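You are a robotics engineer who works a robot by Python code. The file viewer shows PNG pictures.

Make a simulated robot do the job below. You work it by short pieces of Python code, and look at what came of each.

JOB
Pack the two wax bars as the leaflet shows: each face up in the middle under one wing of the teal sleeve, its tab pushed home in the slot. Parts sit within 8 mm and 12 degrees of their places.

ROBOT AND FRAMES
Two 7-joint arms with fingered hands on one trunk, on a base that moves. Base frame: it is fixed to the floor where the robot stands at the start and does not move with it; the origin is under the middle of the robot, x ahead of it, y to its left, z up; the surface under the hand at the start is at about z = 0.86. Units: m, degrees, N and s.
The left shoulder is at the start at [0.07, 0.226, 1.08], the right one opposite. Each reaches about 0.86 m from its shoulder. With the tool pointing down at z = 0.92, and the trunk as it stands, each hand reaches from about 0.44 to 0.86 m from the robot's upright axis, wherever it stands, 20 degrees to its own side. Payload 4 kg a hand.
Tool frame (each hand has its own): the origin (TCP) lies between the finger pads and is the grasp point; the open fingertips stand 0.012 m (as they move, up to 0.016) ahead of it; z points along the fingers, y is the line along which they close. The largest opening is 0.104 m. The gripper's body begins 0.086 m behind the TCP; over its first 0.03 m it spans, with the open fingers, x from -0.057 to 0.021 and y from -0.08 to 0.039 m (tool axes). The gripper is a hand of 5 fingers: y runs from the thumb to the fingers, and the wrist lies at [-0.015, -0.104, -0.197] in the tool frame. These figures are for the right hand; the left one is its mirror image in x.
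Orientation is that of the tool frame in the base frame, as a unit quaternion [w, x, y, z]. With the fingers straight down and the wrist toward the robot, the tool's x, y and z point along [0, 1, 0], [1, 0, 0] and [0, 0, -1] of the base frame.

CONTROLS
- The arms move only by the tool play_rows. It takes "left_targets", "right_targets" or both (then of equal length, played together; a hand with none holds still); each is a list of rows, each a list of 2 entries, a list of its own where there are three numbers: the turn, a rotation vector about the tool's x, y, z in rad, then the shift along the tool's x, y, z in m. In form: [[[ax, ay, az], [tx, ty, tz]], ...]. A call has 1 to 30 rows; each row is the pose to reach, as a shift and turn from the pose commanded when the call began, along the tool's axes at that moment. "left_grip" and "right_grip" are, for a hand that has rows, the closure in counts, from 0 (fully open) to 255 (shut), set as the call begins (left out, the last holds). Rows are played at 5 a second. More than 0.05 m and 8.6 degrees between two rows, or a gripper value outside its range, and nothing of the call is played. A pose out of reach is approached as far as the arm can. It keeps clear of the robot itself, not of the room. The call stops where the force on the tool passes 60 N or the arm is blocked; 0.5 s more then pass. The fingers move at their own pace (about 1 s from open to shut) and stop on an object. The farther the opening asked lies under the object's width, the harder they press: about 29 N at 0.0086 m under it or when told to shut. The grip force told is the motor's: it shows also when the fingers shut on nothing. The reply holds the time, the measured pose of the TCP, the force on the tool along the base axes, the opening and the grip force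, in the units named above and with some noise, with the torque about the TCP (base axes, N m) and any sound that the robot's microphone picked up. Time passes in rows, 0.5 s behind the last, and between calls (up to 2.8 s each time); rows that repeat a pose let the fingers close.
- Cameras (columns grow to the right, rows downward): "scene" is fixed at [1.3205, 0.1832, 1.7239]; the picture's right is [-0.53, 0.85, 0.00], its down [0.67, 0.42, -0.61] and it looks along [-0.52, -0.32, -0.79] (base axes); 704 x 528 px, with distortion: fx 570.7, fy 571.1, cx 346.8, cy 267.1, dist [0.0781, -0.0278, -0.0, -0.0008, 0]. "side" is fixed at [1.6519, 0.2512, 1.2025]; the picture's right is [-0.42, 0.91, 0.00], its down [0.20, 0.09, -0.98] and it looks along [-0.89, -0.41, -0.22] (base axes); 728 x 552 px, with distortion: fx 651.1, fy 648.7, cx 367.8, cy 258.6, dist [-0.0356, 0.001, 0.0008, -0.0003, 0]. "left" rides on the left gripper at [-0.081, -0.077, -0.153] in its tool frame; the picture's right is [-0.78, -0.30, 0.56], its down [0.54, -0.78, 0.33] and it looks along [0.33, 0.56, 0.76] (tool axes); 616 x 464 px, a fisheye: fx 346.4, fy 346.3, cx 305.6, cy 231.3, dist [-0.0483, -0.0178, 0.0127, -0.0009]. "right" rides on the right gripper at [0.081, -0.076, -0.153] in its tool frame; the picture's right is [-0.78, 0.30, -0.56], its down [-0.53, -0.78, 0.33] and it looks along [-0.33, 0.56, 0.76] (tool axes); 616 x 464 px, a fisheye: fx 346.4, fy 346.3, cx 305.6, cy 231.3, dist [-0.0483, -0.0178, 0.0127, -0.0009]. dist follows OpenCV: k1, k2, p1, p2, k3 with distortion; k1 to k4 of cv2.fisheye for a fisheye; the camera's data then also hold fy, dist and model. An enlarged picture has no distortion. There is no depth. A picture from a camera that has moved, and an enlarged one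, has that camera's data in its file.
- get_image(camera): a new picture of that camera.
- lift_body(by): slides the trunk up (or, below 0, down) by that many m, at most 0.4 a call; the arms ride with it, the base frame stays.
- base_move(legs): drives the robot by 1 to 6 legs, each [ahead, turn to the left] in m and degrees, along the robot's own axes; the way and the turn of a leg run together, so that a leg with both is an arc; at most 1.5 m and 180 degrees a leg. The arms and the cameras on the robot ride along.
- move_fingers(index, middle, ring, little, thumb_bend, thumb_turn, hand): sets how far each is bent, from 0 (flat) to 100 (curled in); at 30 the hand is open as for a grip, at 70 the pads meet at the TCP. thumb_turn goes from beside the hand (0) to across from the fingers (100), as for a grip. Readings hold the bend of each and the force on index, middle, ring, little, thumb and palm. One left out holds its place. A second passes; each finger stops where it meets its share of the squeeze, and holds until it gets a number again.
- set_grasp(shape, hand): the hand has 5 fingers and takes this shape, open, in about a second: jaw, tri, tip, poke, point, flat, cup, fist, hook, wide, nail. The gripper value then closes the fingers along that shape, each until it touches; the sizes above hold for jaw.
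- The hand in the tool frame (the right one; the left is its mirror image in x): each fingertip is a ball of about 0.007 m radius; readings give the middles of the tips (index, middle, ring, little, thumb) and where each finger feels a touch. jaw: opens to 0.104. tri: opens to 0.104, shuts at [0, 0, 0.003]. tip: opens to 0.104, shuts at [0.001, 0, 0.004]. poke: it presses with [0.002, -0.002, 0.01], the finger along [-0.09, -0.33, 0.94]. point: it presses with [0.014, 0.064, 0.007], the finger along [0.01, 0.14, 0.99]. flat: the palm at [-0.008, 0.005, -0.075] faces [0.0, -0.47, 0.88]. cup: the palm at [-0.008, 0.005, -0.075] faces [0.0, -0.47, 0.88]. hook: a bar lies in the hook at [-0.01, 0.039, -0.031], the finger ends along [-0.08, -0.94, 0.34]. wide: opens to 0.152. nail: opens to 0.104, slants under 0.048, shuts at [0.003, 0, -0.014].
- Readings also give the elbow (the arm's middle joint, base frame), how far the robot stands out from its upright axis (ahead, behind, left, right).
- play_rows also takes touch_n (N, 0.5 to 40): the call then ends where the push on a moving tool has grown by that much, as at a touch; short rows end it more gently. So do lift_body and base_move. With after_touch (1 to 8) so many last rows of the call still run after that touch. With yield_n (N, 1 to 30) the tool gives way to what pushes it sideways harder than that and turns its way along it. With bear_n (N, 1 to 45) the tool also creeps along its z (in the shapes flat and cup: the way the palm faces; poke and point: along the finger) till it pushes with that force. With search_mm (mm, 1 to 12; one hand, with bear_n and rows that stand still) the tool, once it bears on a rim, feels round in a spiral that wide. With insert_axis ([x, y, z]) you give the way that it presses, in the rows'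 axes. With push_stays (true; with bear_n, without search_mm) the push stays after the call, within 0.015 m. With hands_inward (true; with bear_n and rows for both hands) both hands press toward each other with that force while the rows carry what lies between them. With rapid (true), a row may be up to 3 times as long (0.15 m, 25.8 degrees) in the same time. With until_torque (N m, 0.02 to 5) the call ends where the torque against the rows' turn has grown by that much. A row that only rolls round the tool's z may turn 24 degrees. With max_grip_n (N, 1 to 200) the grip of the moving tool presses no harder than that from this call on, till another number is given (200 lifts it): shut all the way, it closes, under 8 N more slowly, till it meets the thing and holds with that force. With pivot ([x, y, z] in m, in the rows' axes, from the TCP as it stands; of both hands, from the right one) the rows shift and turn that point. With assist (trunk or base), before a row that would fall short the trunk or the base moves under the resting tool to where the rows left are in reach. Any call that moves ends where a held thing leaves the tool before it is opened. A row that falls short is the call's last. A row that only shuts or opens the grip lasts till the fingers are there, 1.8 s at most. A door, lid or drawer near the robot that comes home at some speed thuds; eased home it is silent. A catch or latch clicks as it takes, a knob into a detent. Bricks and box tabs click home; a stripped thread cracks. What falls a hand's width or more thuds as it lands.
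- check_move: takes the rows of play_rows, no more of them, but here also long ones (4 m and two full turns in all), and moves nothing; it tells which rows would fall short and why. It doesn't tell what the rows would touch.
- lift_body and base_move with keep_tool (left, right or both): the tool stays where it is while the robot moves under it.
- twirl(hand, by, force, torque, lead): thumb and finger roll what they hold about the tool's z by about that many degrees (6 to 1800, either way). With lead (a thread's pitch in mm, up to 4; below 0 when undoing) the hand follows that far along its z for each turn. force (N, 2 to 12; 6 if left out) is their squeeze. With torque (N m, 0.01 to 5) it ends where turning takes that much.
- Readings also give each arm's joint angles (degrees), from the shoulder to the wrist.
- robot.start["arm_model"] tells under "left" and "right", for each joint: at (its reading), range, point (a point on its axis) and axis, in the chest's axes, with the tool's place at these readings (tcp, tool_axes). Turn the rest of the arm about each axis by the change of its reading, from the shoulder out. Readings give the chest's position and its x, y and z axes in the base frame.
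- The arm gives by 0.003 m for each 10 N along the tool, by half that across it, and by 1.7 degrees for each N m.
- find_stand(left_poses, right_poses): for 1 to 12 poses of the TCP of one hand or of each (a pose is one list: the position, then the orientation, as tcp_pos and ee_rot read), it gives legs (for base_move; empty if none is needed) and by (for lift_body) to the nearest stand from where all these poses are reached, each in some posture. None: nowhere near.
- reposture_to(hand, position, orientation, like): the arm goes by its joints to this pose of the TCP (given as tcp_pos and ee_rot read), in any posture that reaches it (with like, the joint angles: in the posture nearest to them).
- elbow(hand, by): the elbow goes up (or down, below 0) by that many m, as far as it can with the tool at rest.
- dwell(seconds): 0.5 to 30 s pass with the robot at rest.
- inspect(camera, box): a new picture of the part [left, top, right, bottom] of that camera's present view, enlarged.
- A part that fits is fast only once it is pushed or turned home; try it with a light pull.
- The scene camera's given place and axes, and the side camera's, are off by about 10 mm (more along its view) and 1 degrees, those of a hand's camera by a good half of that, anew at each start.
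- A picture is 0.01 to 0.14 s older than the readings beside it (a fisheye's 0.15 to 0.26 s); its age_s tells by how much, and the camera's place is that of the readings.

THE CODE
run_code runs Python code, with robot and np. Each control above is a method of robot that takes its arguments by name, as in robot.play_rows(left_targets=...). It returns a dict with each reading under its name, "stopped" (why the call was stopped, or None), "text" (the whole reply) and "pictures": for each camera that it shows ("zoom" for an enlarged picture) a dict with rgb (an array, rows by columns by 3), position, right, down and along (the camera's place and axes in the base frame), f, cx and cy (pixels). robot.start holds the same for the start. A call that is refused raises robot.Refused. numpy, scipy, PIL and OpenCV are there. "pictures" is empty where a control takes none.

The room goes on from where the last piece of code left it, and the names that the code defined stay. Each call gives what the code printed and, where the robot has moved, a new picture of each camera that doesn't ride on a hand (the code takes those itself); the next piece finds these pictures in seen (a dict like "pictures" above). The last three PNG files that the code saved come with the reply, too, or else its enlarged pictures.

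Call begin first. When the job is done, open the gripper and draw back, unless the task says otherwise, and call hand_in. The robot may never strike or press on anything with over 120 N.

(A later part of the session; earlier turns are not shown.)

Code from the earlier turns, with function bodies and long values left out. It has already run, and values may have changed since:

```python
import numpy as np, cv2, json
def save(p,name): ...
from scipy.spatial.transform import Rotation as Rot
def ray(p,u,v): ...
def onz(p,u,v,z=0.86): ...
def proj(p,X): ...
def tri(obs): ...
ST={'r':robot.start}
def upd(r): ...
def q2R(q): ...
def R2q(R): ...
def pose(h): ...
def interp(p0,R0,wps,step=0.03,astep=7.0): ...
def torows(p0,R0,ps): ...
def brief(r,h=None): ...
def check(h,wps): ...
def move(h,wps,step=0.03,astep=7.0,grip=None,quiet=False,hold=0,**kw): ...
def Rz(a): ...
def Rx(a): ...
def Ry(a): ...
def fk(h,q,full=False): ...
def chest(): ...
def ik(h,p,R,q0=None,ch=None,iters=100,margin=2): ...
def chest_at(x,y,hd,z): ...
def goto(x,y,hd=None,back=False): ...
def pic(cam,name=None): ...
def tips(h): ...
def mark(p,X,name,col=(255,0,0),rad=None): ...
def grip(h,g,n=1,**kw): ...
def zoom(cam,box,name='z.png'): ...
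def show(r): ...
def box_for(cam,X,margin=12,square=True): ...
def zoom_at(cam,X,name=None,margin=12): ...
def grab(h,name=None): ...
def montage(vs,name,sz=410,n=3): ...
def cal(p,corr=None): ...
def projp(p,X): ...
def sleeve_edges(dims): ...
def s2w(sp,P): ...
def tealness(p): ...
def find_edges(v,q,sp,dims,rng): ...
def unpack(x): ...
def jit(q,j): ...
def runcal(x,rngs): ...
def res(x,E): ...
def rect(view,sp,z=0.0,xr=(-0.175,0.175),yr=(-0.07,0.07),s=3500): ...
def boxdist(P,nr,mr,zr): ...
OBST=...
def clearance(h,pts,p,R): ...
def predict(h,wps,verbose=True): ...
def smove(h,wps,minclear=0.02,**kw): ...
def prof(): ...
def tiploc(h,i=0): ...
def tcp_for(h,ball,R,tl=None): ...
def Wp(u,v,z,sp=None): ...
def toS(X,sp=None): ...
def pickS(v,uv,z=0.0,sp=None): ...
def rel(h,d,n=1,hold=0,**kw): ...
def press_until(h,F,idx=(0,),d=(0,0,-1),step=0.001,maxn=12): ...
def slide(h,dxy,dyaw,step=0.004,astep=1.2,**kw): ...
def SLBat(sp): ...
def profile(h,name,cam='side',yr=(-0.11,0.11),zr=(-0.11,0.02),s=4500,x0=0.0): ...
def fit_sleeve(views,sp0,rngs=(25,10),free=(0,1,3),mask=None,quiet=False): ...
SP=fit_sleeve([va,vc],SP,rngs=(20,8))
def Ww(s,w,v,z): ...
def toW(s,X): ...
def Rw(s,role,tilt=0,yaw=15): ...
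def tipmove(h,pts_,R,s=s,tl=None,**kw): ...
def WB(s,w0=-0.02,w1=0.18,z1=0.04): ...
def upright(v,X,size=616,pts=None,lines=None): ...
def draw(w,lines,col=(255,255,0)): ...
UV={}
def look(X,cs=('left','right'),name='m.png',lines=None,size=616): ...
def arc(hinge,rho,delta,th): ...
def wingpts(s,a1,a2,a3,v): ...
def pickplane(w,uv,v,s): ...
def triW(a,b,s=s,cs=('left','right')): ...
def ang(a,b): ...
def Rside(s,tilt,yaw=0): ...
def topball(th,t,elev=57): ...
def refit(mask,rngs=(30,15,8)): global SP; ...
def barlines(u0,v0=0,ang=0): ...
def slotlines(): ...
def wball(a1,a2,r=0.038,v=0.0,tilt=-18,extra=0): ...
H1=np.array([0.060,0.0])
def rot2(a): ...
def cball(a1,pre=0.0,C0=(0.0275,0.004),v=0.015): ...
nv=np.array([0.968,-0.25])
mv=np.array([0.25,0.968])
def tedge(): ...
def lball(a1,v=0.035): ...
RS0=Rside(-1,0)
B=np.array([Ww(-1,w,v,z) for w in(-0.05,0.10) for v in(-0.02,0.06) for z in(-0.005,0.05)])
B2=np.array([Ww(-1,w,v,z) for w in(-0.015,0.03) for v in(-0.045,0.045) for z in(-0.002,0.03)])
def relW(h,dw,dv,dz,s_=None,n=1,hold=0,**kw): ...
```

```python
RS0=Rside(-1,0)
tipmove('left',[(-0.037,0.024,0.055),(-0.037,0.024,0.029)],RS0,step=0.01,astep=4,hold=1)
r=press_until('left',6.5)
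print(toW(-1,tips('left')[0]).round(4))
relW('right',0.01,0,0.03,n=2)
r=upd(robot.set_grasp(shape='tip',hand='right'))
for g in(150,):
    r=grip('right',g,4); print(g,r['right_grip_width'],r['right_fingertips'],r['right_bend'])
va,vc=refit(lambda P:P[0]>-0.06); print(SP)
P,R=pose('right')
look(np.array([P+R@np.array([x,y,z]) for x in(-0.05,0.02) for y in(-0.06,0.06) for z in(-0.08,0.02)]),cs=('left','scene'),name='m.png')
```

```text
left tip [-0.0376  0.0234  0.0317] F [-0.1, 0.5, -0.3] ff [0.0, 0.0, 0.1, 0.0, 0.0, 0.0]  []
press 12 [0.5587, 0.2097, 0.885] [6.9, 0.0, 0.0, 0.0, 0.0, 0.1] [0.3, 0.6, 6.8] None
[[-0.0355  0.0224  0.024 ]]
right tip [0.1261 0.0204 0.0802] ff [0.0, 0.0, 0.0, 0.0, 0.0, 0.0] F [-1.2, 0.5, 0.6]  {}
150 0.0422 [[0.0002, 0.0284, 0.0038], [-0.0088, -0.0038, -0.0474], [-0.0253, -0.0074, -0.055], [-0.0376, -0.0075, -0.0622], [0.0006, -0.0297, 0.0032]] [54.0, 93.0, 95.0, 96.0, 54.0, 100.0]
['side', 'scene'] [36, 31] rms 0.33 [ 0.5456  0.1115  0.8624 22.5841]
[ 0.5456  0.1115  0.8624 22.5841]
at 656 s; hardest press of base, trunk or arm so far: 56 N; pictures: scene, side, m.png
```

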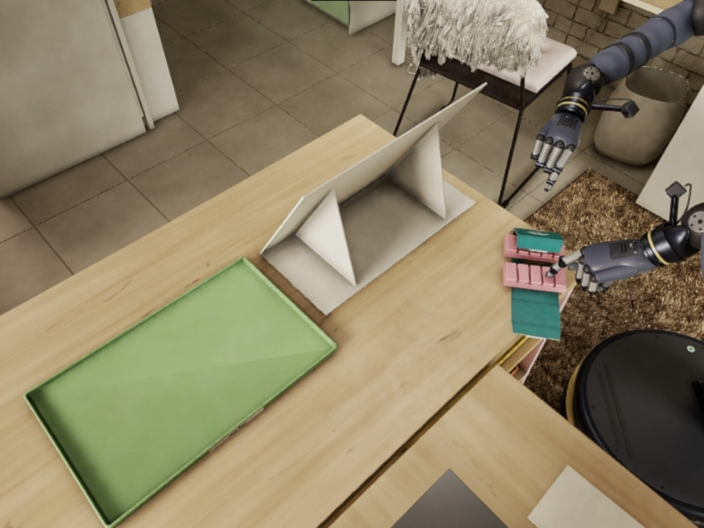

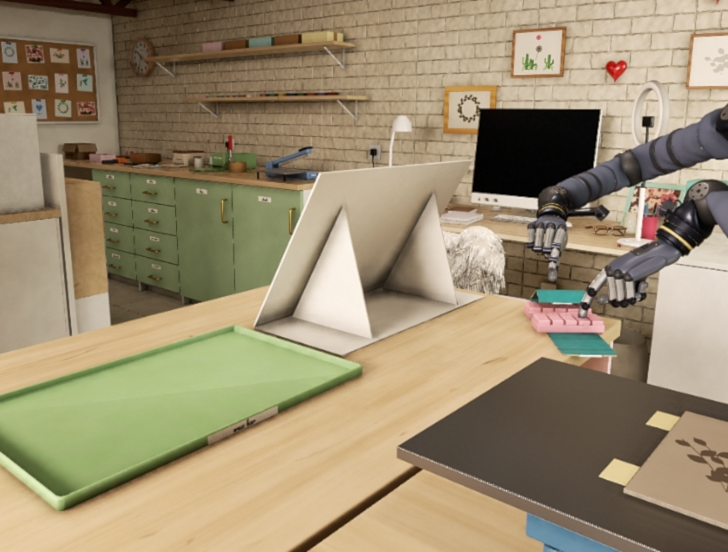

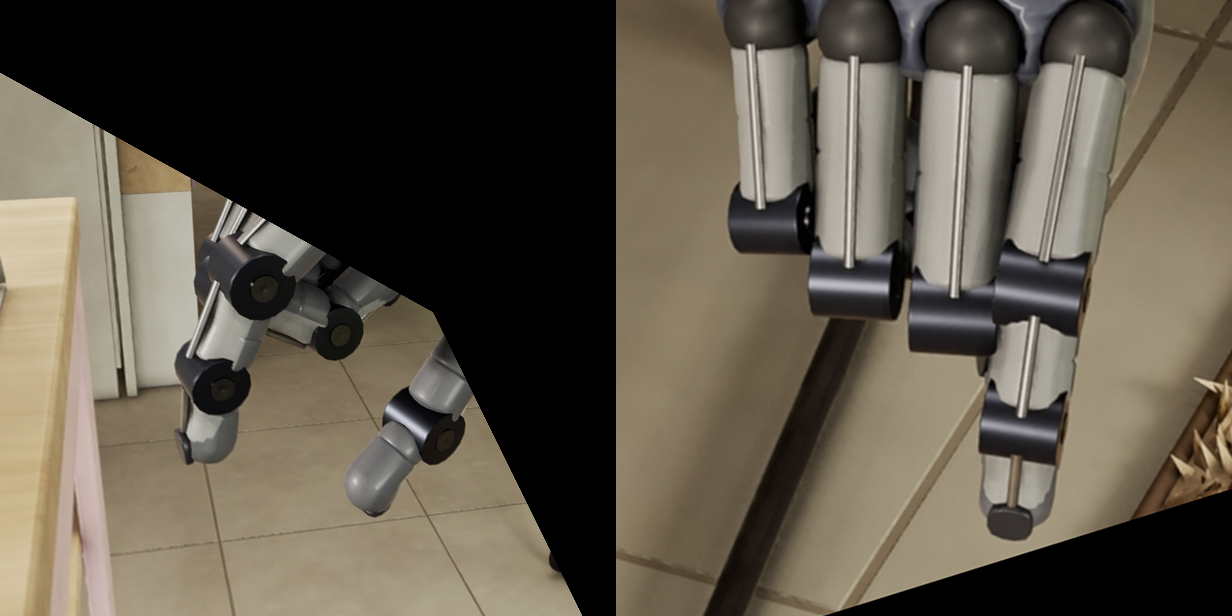

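```python
def thloc(h):
    p,R=pose(h);return R.T@(tips(h)[4]-p)
TH=thloc('right');print(TH)
def tb(a1,v=0.02,r=0.019,off=0.010):
    b=H1+rot2(a1)@np.array([r,-off]);return (b[0],v,b[1])
def thmove(h,items,s_,yaw,th=None,**kw):
    th=thloc(h) if th is None else th
    wps=[]
    for p_,tilt in items:
        R=Rw(s_,'push',tilt,yaw=yaw);wps.append((Ww(s_,*p_)-R@th,R))
    r=smove(h,wps,quiet=True,**kw);T=toW(s_,tips(h))
    print(h,'thumb',T[4].round(4),'index',T[0].round(4),'F',r[h+'_contact_force'],'ff',r[h+'_finger forces'],r['stopped'] or '',[l for l in r['text'].split('\n') if 'sound' in l or 'heard' in l or 'click' in l]);return r
for tl_ in(-48,-30,-14):
    R=Rw(-1,'push',tl_,yaw=12);predict('right',[(Ww(-1,*tb(75))-R@TH,R)])
thmove('right',[((0.12,0.02,0.035),-48),((0.095,0.02,0.013),-48),((0.085,0.02,0.0115),-48)],-1,12,th=TH,step=0.012,astep=4,hold=1)
look(B,cs=('left','right'),name='m.png',lines=[wingpts(-1,63,85,88,0.0419)]+slotlines())
print(ST['r']['left_finger forces'])
```

```text
[ 0.0006 -0.0297  0.0032]
right pred elbow [-0.008  0.17   0.988] q [ 32.  45. -51.  97. 138. -31. -88.] err 0.0000 {'press': 0.695, 'bed': 0.571, 'stand': 0.113, 'rib': 0.122}
right pred elbow [0.008 0.117 1.059] q [ 54.  48. -74. 101. 111. -24. -51.] err 0.0000 {'press': 0.671, 'bed': 0.546, 'stand': 0.11, 'rib': 0.112}
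right pred elbow [0.046 0.093 1.094] q [ 67.  43. -84. 101.  89. -35. -22.] err 0.0000 {'press': 0.646, 'bed': 0.519, 'stand': 0.107, 'rib': 0.107}
right thumb [0.0823 0.0201 0.0147] index [0.0449 0.0119 0.0573] F [-0.7, -0.4, -0.6] ff [0.1, 0.0, 0.0, 0.1, 0.0, 0.0]  []
[7.1, 0.1, 0.0, 0.0, 0.0, 0.0]
at 658 s; hardest press of base, trunk or arm so far: 56 N; pictures: scene, side, m.png
```

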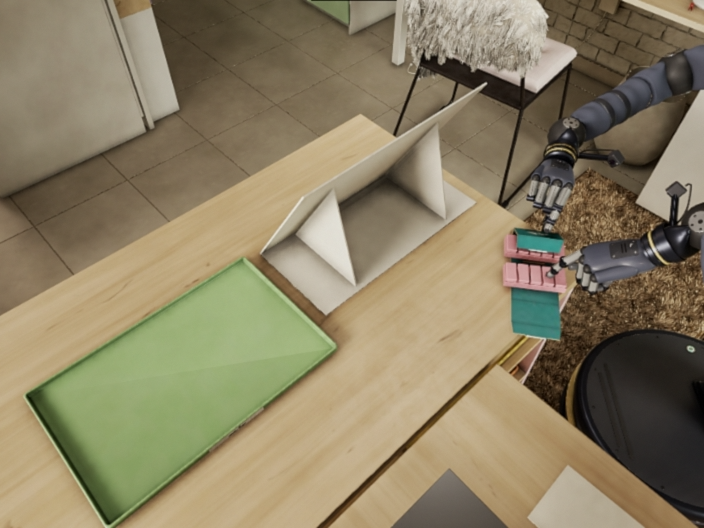

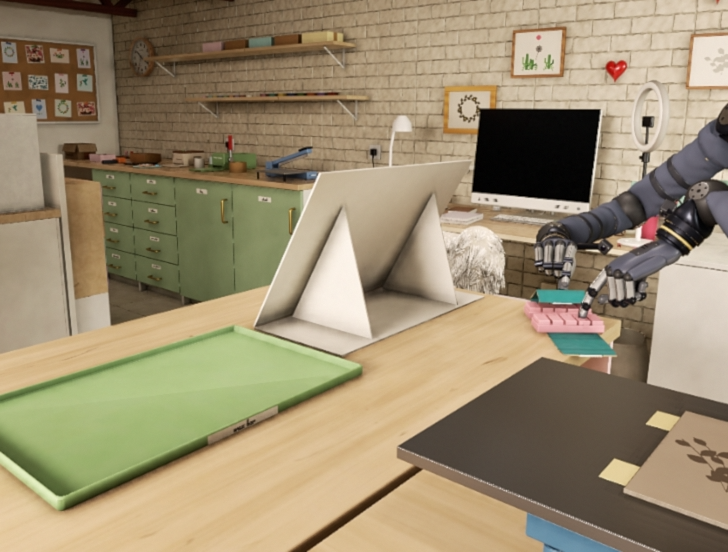

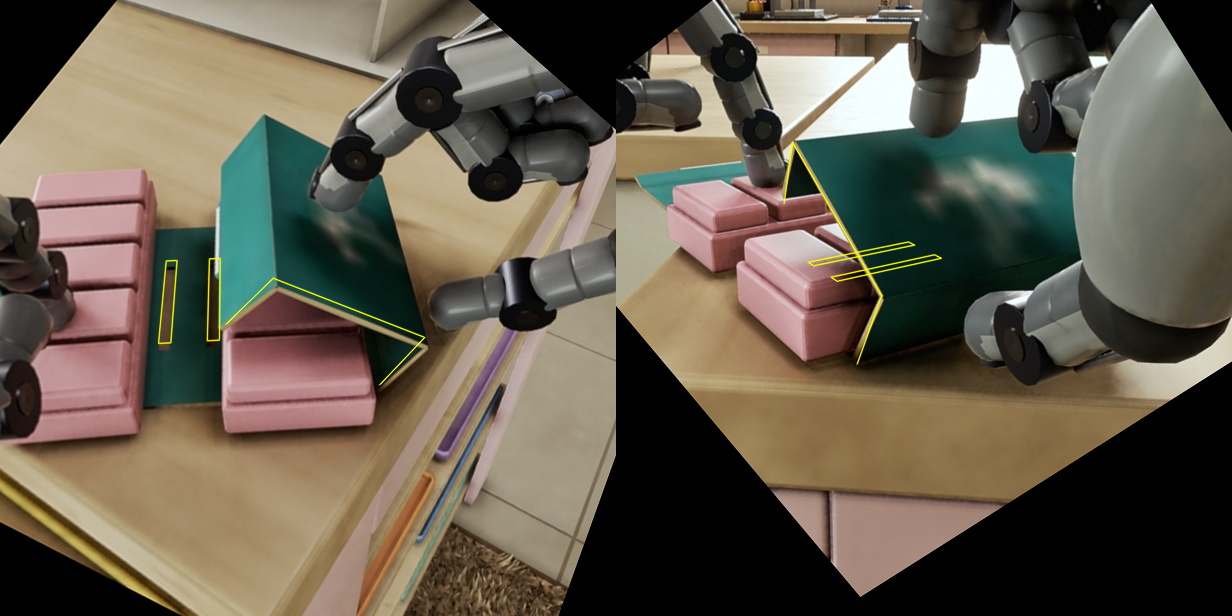

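```python
thmove('right',[(tb(64),-47),(tb(70),-42),(tb(76),-37),(tb(81),-32),(tb(85),-28)],-1,12,th=TH,step=0.002,astep=2,hold=1)
va,vc=refit(lambda P:P[0]>-0.06); print(SP,ST['r']['left_finger forces'])
B=np.array([Ww(-1,w,v,z) for w in(-0.05,0.10) for v in(-0.02,0.06) for z in(-0.005,0.05)])
B2=np.array([Ww(-1,w,v,z) for w in(-0.015,0.03) for v in(-0.045,0.045) for z in(-0.002,0.03)])
look(B2,cs=('scene','left'),name='m.png',lines=[wingpts(-1,85,85,88,0.0419)]+slotlines())
look(B,cs=('left','right'),name='m2.png',lines=[wingpts(-1,85,85,88,0.0419)]+slotlines())
```

```text
right thumb [0.0741 0.0197 0.0169] index [0.0225 0.0087 0.0435] F [-0.2, -0.3, -0.8] ff [0.1, 0.0, 0.0, 0.0, 0.4, 0.0]  []
['side', 'scene'] [36, 31] rms 0.33 [ 0.5456  0.1115  0.8624 22.5786]
[ 0.5456  0.1115  0.8624 22.5786] [7.2, 0.0, 0.0, 0.1, 0.1, 0.1]
at 662 s; hardest press of base, trunk or arm so far: 56 N; pictures: scene, side, m.png, m2.png
```

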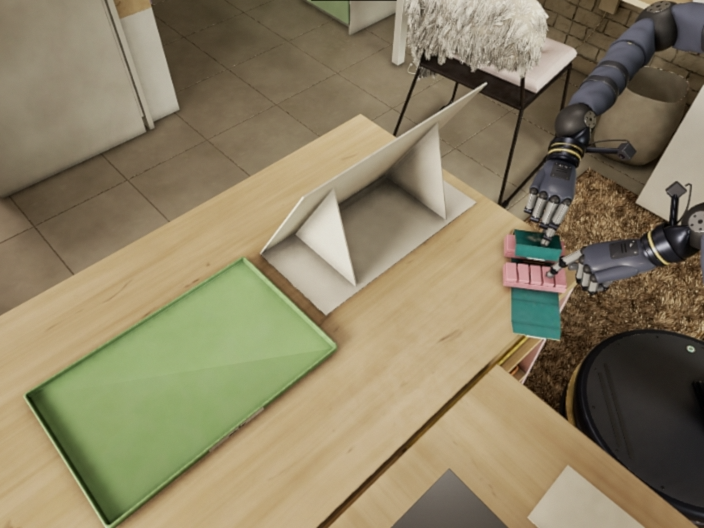

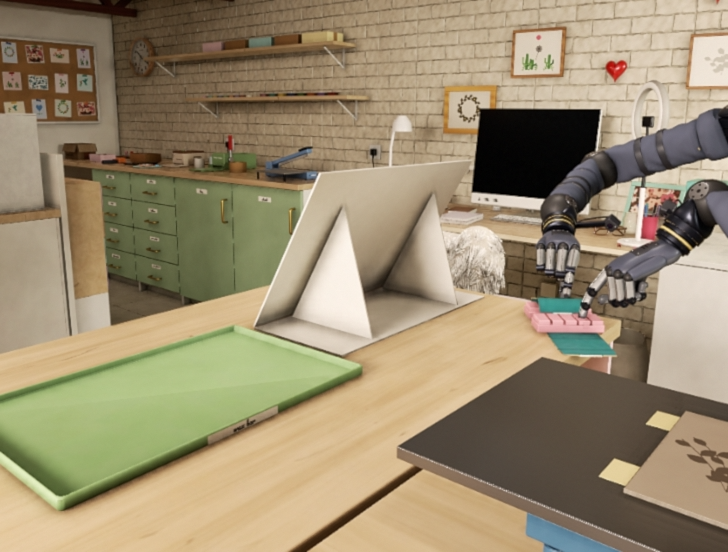

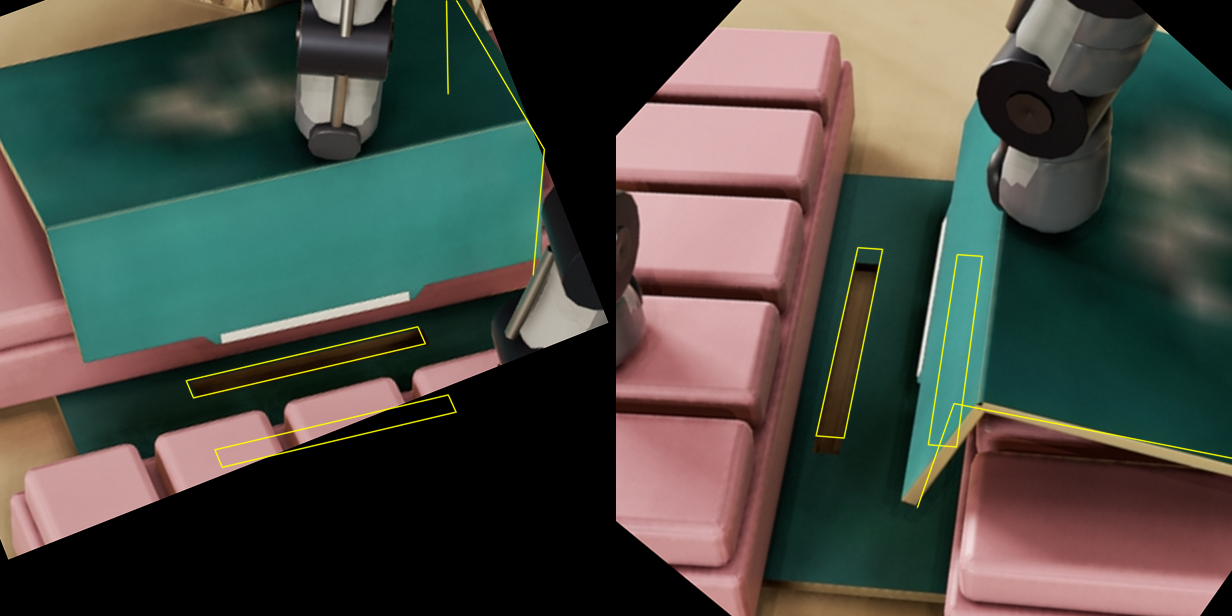

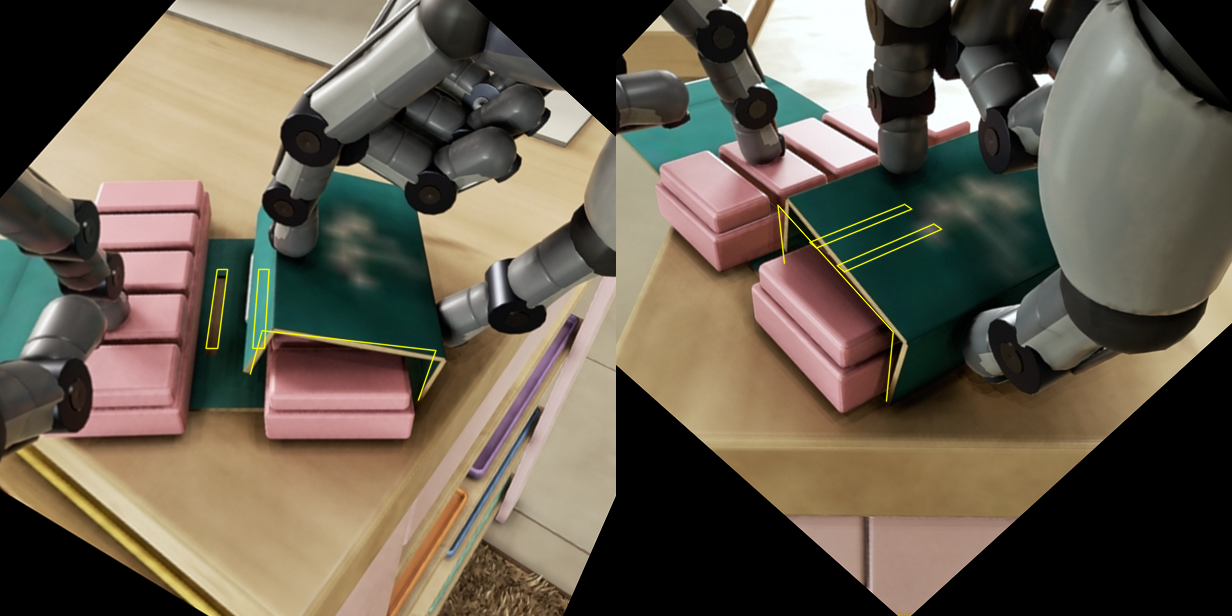

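```python
def wingfit(cam,uvs,s_,dv=(0,0),vs=(0.0419,0.0419,0.0419,0.0389)):
    P=np.array([np.ravel(pickplane(UV[cam],np.array(uv)-dv,v,s_)) for uv,v in zip(uvs,vs)])
    return P
print(wingfit('left',[(420,403),(440,362),(277,337),(251,373)],-1,dv=(-1,7)))
Bz=np.array([Ww(-1,w,0.042,z) for w in(-0.005,0.075) for z in(-0.005,0.045)])
look(Bz,cs=('left','right'),name='m.png',lines=[wingpts(-1,78,88,82,0.0419)]+slotlines())
```

```text
[[0.0608 0.0419 0.002 ]
 [0.0641 0.0419 0.0222]
 [0.0165 0.0419 0.0333]
 [0.0078 0.0389 0.0136]]
at 662 s; hardest press of base, trunk or arm so far: 56 N; pictures: m.png
```

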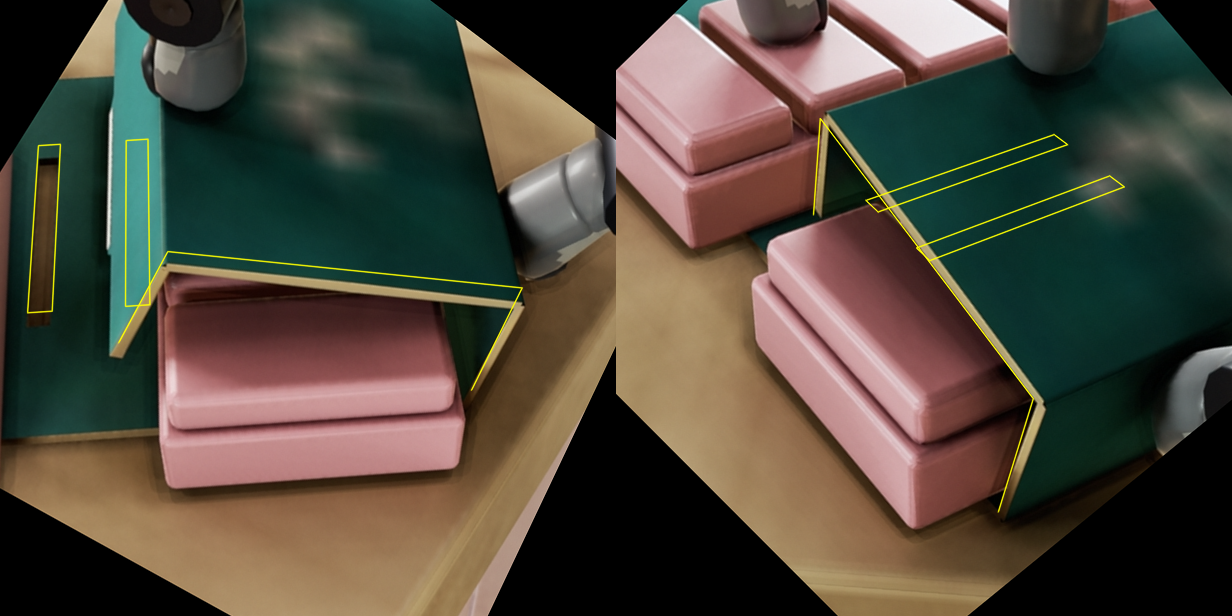

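```python
def rock(h,deg,s_,n=3,hold=1,piv=None,**kw):
    # positive deg: closes the wing (index goes down), about the thumb ball
    p,R=pose(h);ax=(Wp(0,1,0)-Wp(0,0,0))*(-s_)
    piv=thloc(h) if piv is None else piv
    rows=[[(R.T@ax*np.radians(deg)*(i+1)/n).tolist(),[0,0,0]] for i in range(n)];rows+=[rows[-1]]*hold
    r=upd(robot.play_rows(**{h+'_targets':rows},pivot=list(map(float,piv)),**kw));T=toW(s_,tips(h))
    print(h,'thumb',T[4].round(4),'index',T[0].round(4),'F',r[h+'_contact_force'],'ff',r[h+'_finger forces'],r['stopped'] or '',[l for l in r['text'].split('\n') if 'sound' in l or 'heard' in l or 'click' in l]);return r
# sign check (no motion)
p,R=pose('right');ax=(Wp(0,1,0)-Wp(0,0,0));T=tips('right')
print(toW(-1,T[4]+Rot.from_rotvec(ax*np.radians(6)).apply(T[0]-T[4])),toW(-1,T[0]))
```

```text
[[0.02   0.0087 0.0379]] [[0.0225 0.0087 0.0435]]
at 662 s; hardest press of base, trunk or arm so far: 56 N; pictures: none, as the robot has not moved
```

```python
r=rock('right',7,-1,n=4)
look(B2,cs=('scene','left'),name='m.png')
r=rock('right',2.5,-1,n=2)
look(B2,cs=('scene','left'),name='m2.png')
```

```text
right thumb [0.0716 0.0204 0.0165] index [0.0189 0.0102 0.0366] F [-1.0, -0.4, -0.8] ff [0.3, 0.0, 0.1, 0.1, 0.2, 0.1]  []
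right thumb [0.0725 0.0194 0.0155] index [0.0184 0.0085 0.0332] F [-0.2, -0.3, 0.5] ff [0.2, 0.0, 0.0, 0.1, 0.1, 0.0]  []
at 664 s; hardest press of base, trunk or arm so far: 56 N; pictures: scene, side, m.png, m2.png
```

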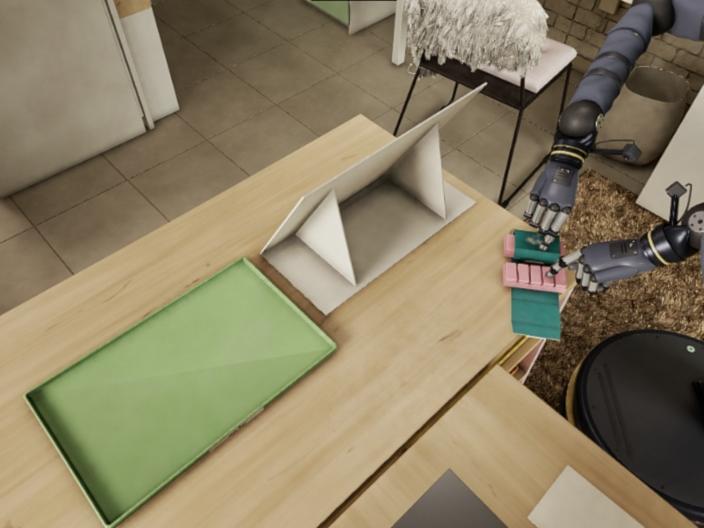

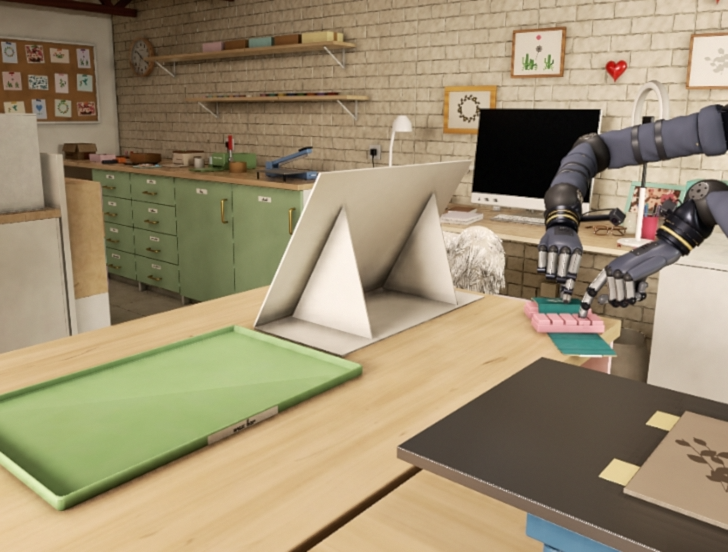

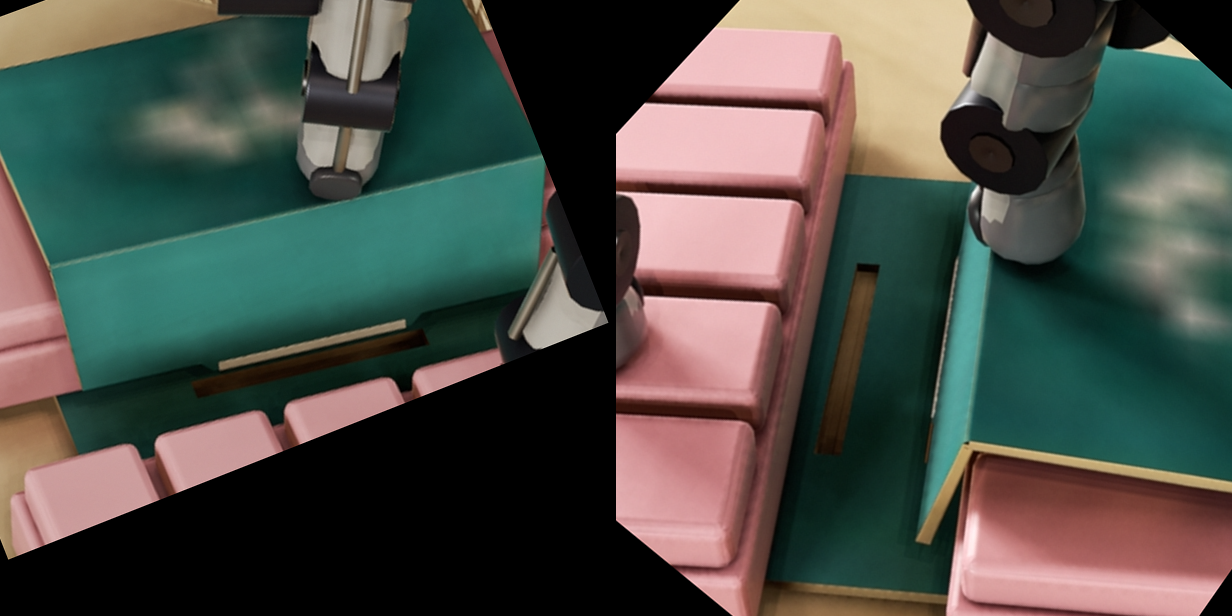

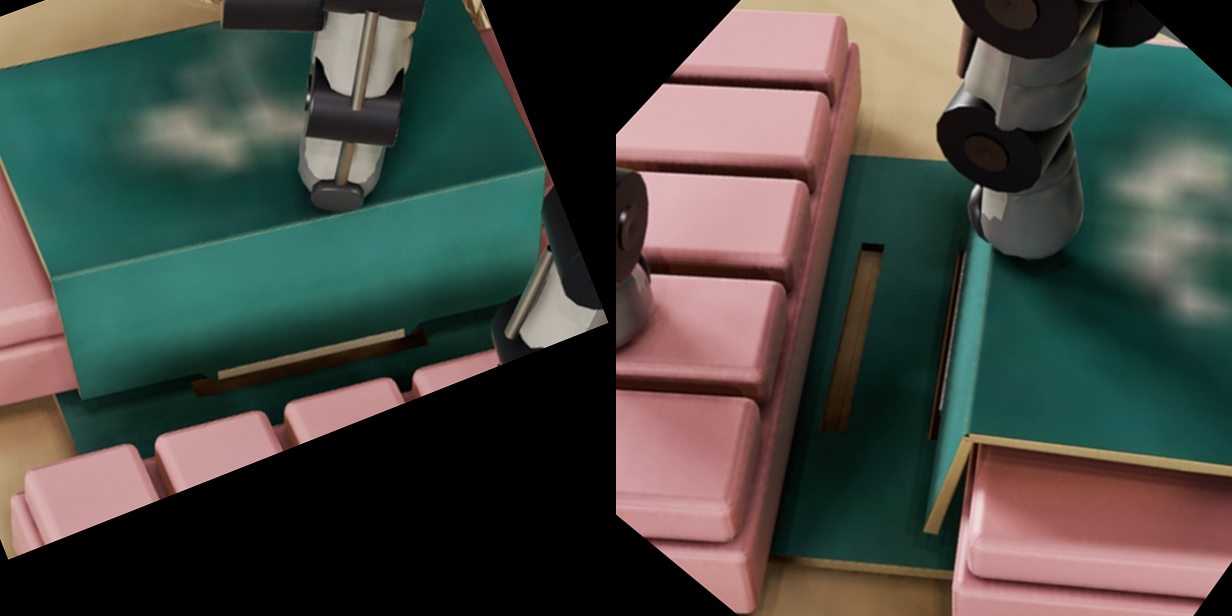

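```python
def snd(r): return [l for l in r['text'].split('\n') if any(k in l.lower() for k in('sound','heard','click','thud','crack'))]
r=relW('right',-0.001,0,-0.0005,hold=1);print(snd(r))
look(B2,cs=('scene','left'),name='m.png')
for i in range(5):
    r=relW('right',0,0,-0.001,hold=1);print(snd(r))
    if snd(r) or r['right_finger forces'][0]>2.5: break
look(B2,cs=('scene','left'),name='m2.png')
```

```text
right tip [0.0175 0.0087 0.0336] ff [0.1, 0.0, 0.1, 0.0, 0.3, 0.0] F [-0.8, -0.7, 0.3]  {}
[]
right tip [0.0175 0.0087 0.0338] ff [0.2, 0.1, 0.1, 0.1, 0.1, 0.0] F [0.7, -0.7, 0.3]  {}
[]
right tip [0.0175 0.0085 0.032 ] ff [0.5, 0.0, 0.1, 0.0, 0.0, 0.0] F [1.0, -0.1, 1.3]  {}
[]
right tip [0.017  0.0093 0.0307] ff [1.2, 0.0, 0.0, 0.0, 0.0, 0.0] F [0.0, -0.6, 0.8]  {'heard': 'click'}
['heard: click']
at 667 s; hardest press of base, trunk or arm so far: 56 N; pictures: scene, side, m.png, m2.png
```

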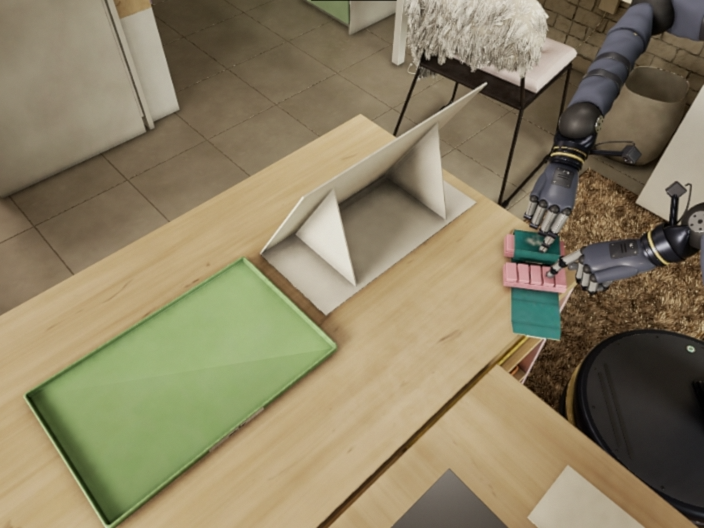

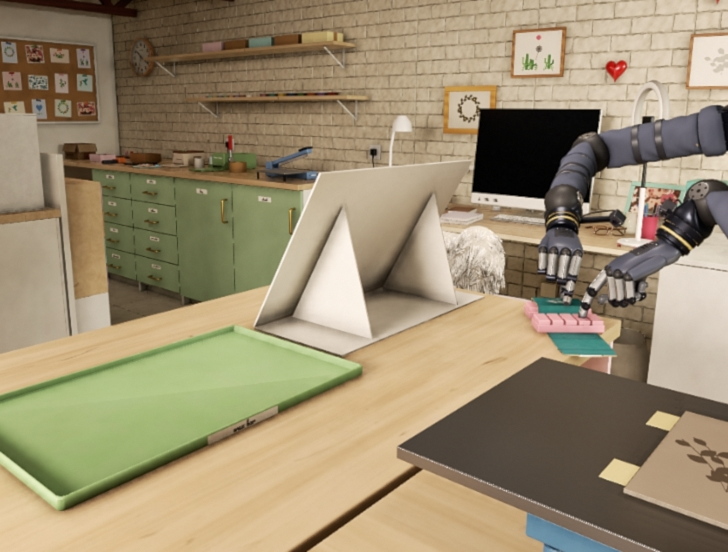

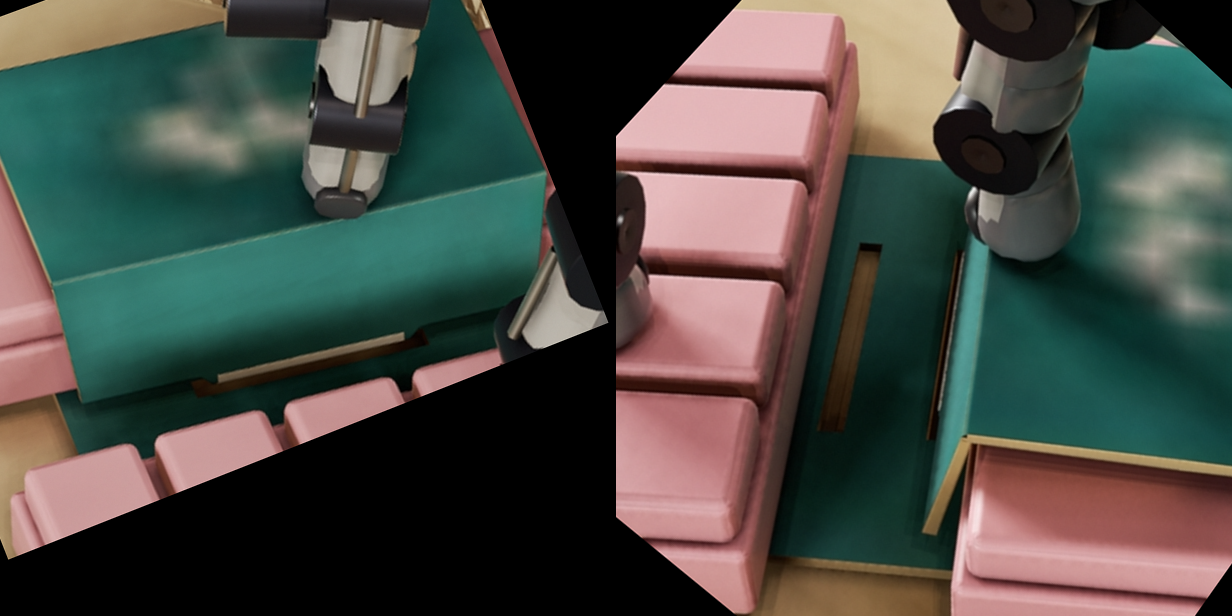

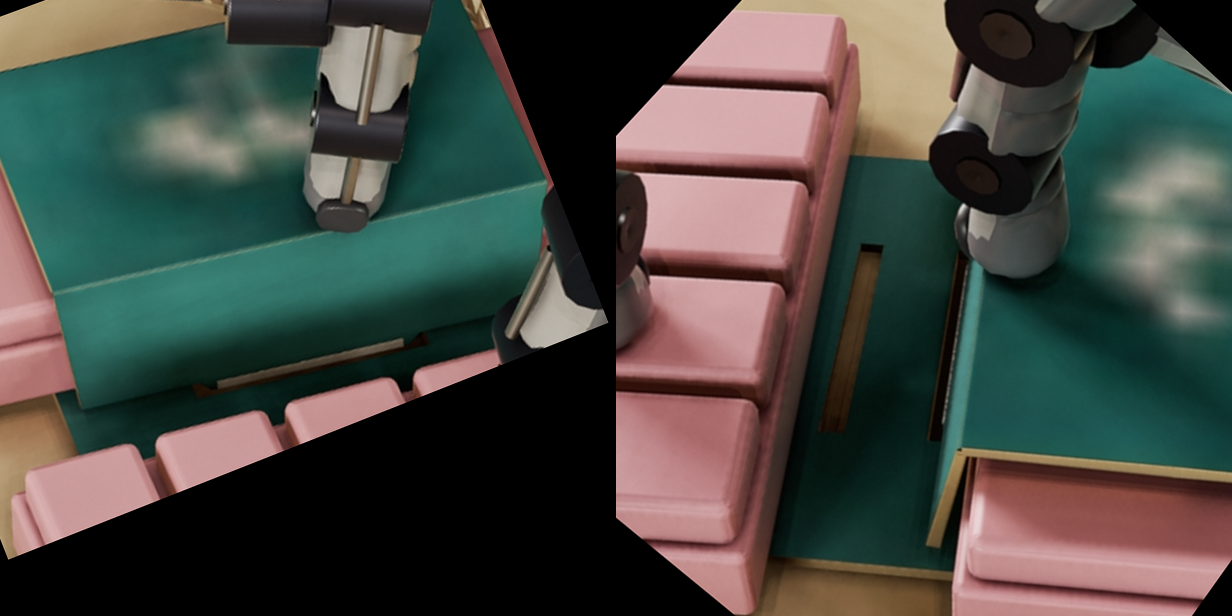

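```python
for i in range(4):
    r=relW('right',0,0,-0.0008,hold=1);print(snd(r))
    if r['right_finger forces'][0]>2.8: break
r=relW('right',0.002,0,0.008,n=4,hold=1);print(snd(r))
r=relW('right',0.03,0,0.03,n=3,hold=2);print(snd(r))
look(B2,cs=('scene','left'),name='m.png')
look(B,cs=('left','right'),name='m2.png',lines=slotlines())
```

```text
right tip [0.0176 0.0085 0.0323] ff [2.3, 0.0, 0.0, 0.0, 0.0, 0.0] F [0.9, -0.8, 1.1]  {}
[]
right tip [0.0175 0.0088 0.0324] ff [2.5, 0.0, 0.1, 0.0, 0.0, 0.1] F [1.5, -0.3, 1.5]  {}
[]
right tip [0.017  0.0087 0.0324] ff [4.1, 0.0, 0.1, 0.0, 0.1, 0.0] F [-0.4, 0.5, 5.2]  {}
[]
right tip [0.0197 0.0087 0.0366] ff [0.0, 0.0, 0.1, 0.0, 0.0, 0.0] F [0.8, -0.2, 0.5]  {}
[]
right tip [0.0501 0.0098 0.0664] ff [0.0, 0.0, 0.0, 0.1, 0.0, 0.1] F [0.6, -0.1, -0.3]  {}
[]
at 671 s; hardest press of base, trunk or arm so far: 56 N; pictures: scene, side, m.png, m2.png
```

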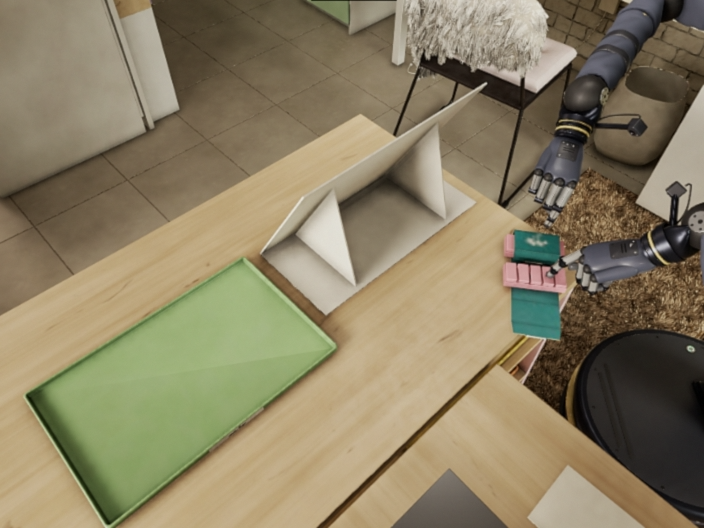

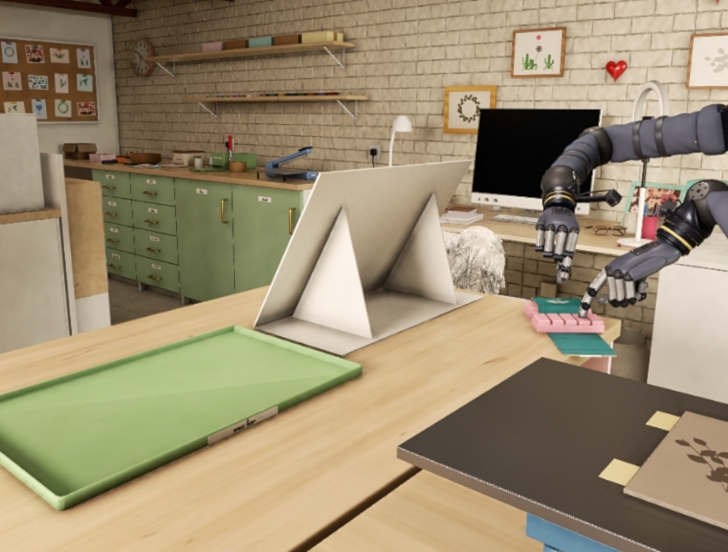

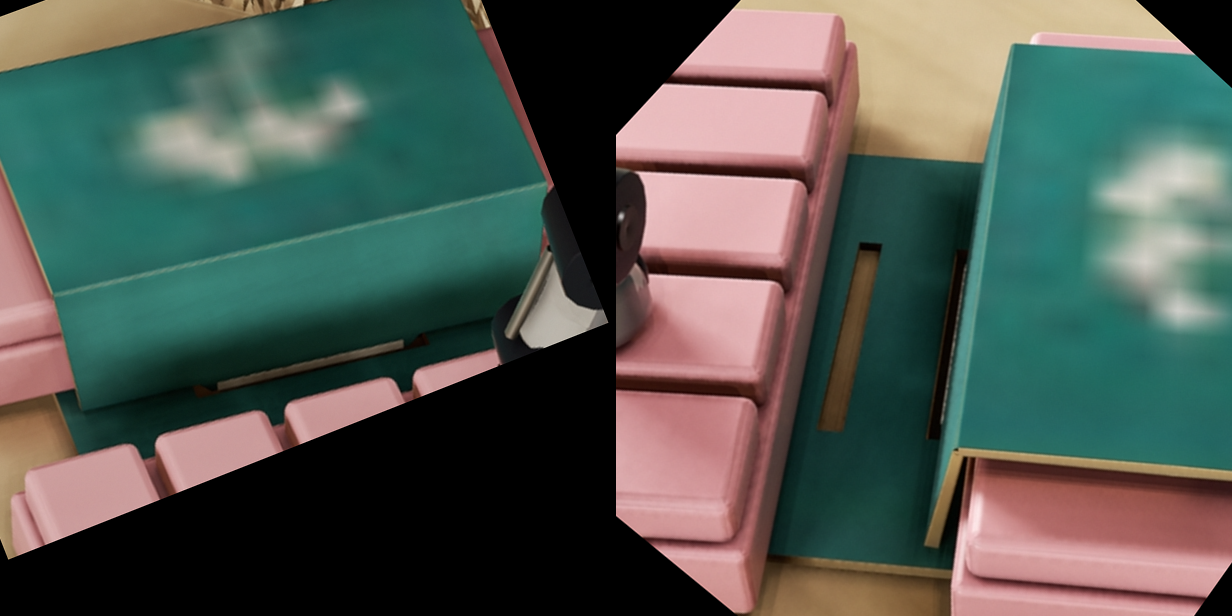

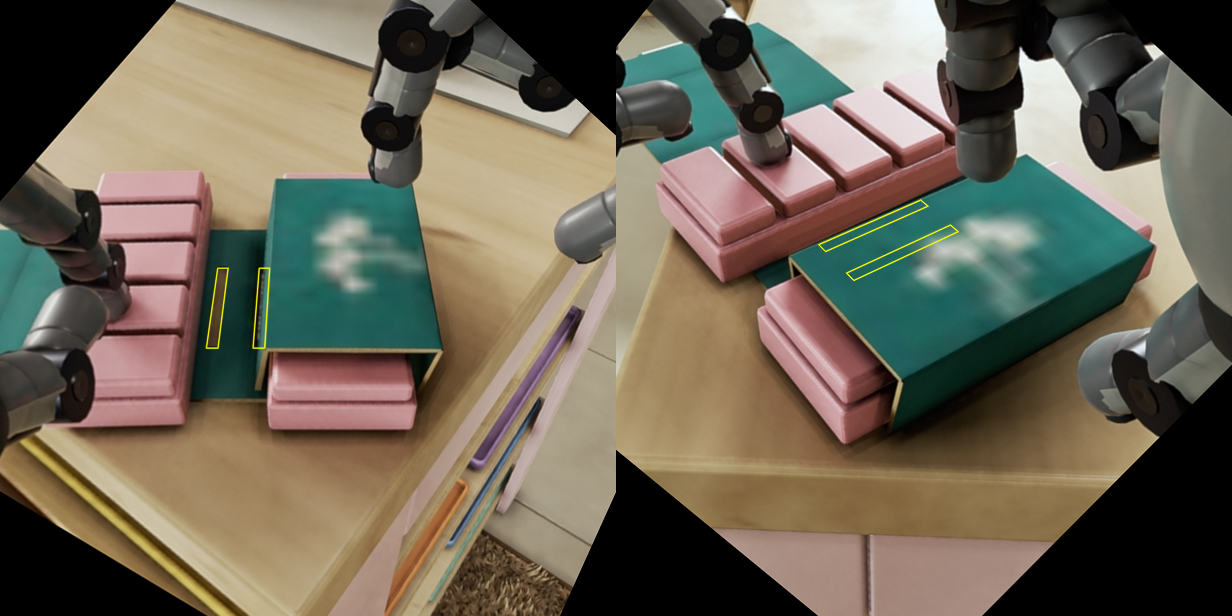

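```python
rel('left',(0,0,0.004),n=2); rel('left',(0,0,0.05),n=3)
va,vc=refit(lambda P:P[0]>-0.06); print(SP)
s=+1
_tipmove=tipmove
def tipmove(h,pts_,R,**kw): return _tipmove(h,pts_,R,s=s,**kw)
TLl=tiploc('left');print(TLl)
RPl=Rw(1,'push',-20,yaw=28)
predict('left',[(tcp_for('left',Ww(1,0.13,0.03,0.09),RPl),RPl),(tcp_for('left',Ww(1,0.185,0.0,0.05),RPl),RPl),(tcp_for('left',Ww(1,0.17,0.0,-0.01),RPl),RPl)])
print(OBST)
v=zoom('scene',[440,290,620,425],'sc.png')
```

```text
['side', 'scene'] [36, 32] rms 0.31 [ 0.5455  0.1116  0.8624 22.6392]
[ 0.5455  0.1116  0.8624 22.6392]
[-0.0145  0.063   0.0001]
left pred elbow [0.794 0.629 1.036] q [ 41.  53. -52.  80. 118. -52. -74.] err 0.0002 {'press': 0.117, 'bed': 0.119, 'stand': 0.304, 'rib': 0.28}
{'press': ((0.9, 1.4), (0.68, 0.95), (0.86, 1.17)), 'bed': ((0.94, 1.35), (0.39, 1.2), (0.86, 0.975)), 'stand': ((0.45, 0.865), (-0.12, 0.035), (0.86, 1.125)), 'rib': ((0.5, 0.82), (-0.12, 0.07), (0.86, 0.95))}
at 672 s; hardest press of base, trunk or arm so far: 56 N; pictures: scene, side, sc.png
```

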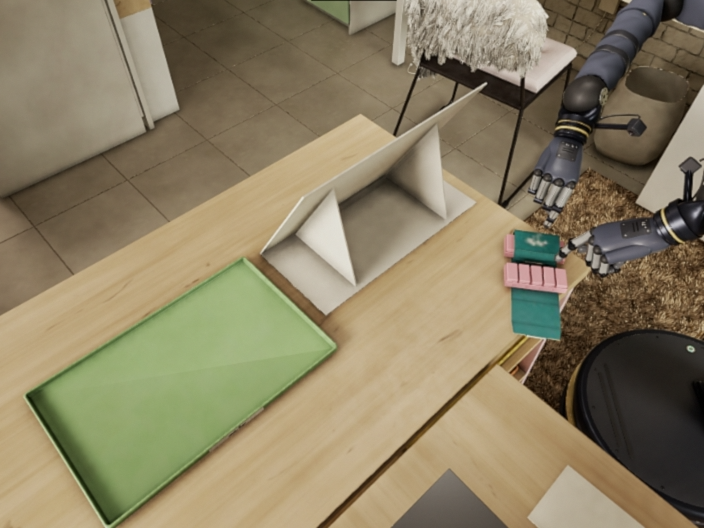

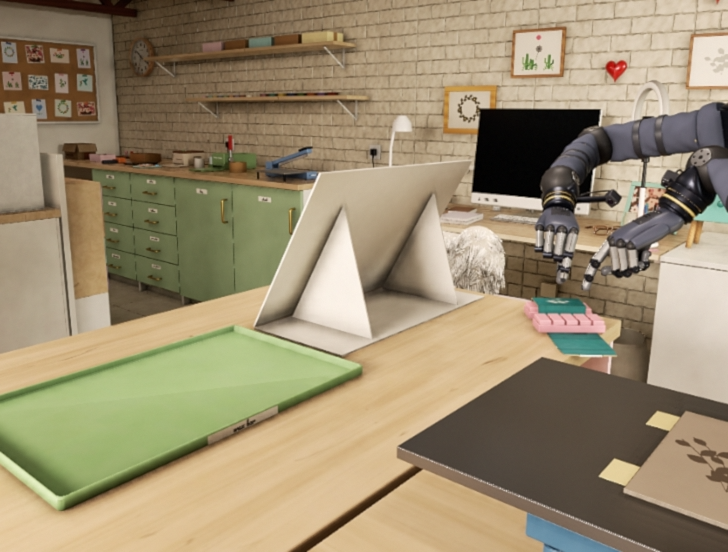

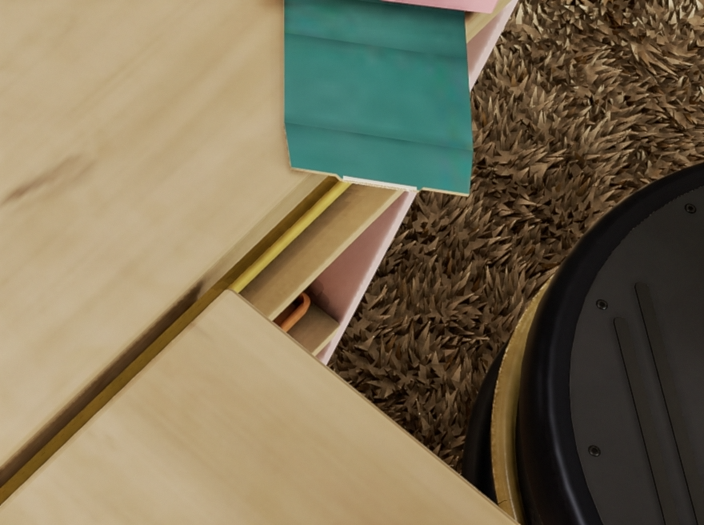

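```python
for uv in((228,290),(520,523)):
    X=onz(v,*uv,z=0.8605);print(X.round(3),'n,m',(X[:2]@nv).round(3),(X[:2]@mv).round(3),toW(1,X).round(3))
for yaw in(28,36,44):
  for tilt in(-20,):
    R=Rw(1,'push',tilt,yaw=yaw);print(yaw,tilt,end=' ')
    predict('left',[(tcp_for('left',Ww(1,0.13,0.03,0.09),R),R),(tcp_for('left',Ww(1,0.18,0.0,0.05),R),R),(tcp_for('left',Ww(1,0.17,0.0,-0.01),R),R)])
print(ST['r']['left_elbow'],ST['r']['left_joint angles'])
```

```text
[0.797 0.152 0.86 ] n,m 0.733 0.347 [[ 0.248 -0.059 -0.002]]
[0.832 0.294 0.86 ] n,m 0.732 0.492 [[ 0.334  0.058 -0.002]]
28 -20 left pred elbow [0.794 0.629 1.036] q [ 41.  53. -52.  80. 118. -52. -74.] err 0.0002 {'press': 0.121, 'bed': 0.12, 'stand': 0.304, 'rib': 0.28}
36 -20 left pred elbow [0.797 0.654 1.046] q [ 39.  57. -54.  88. 116. -41. -65.] err 0.0002 {'press': 0.135, 'bed': 0.148, 'stand': 0.306, 'rib': 0.281}
44 -20 left pred elbow [0.801 0.672 1.059] q [ 38.  62. -59.  96. 109. -29. -52.] err 0.0001 {'press': 0.155, 'bed': 0.177, 'stand': 0.307, 'rib': 0.282}
[0.7529, 0.5041, 1.0185] [52.2, 31.7, -63.9, 126.5, 29.7, -98.0, 65.8]
at 672 s; hardest press of base, trunk or arm so far: 56 N; pictures: none, as the robot has not moved
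```

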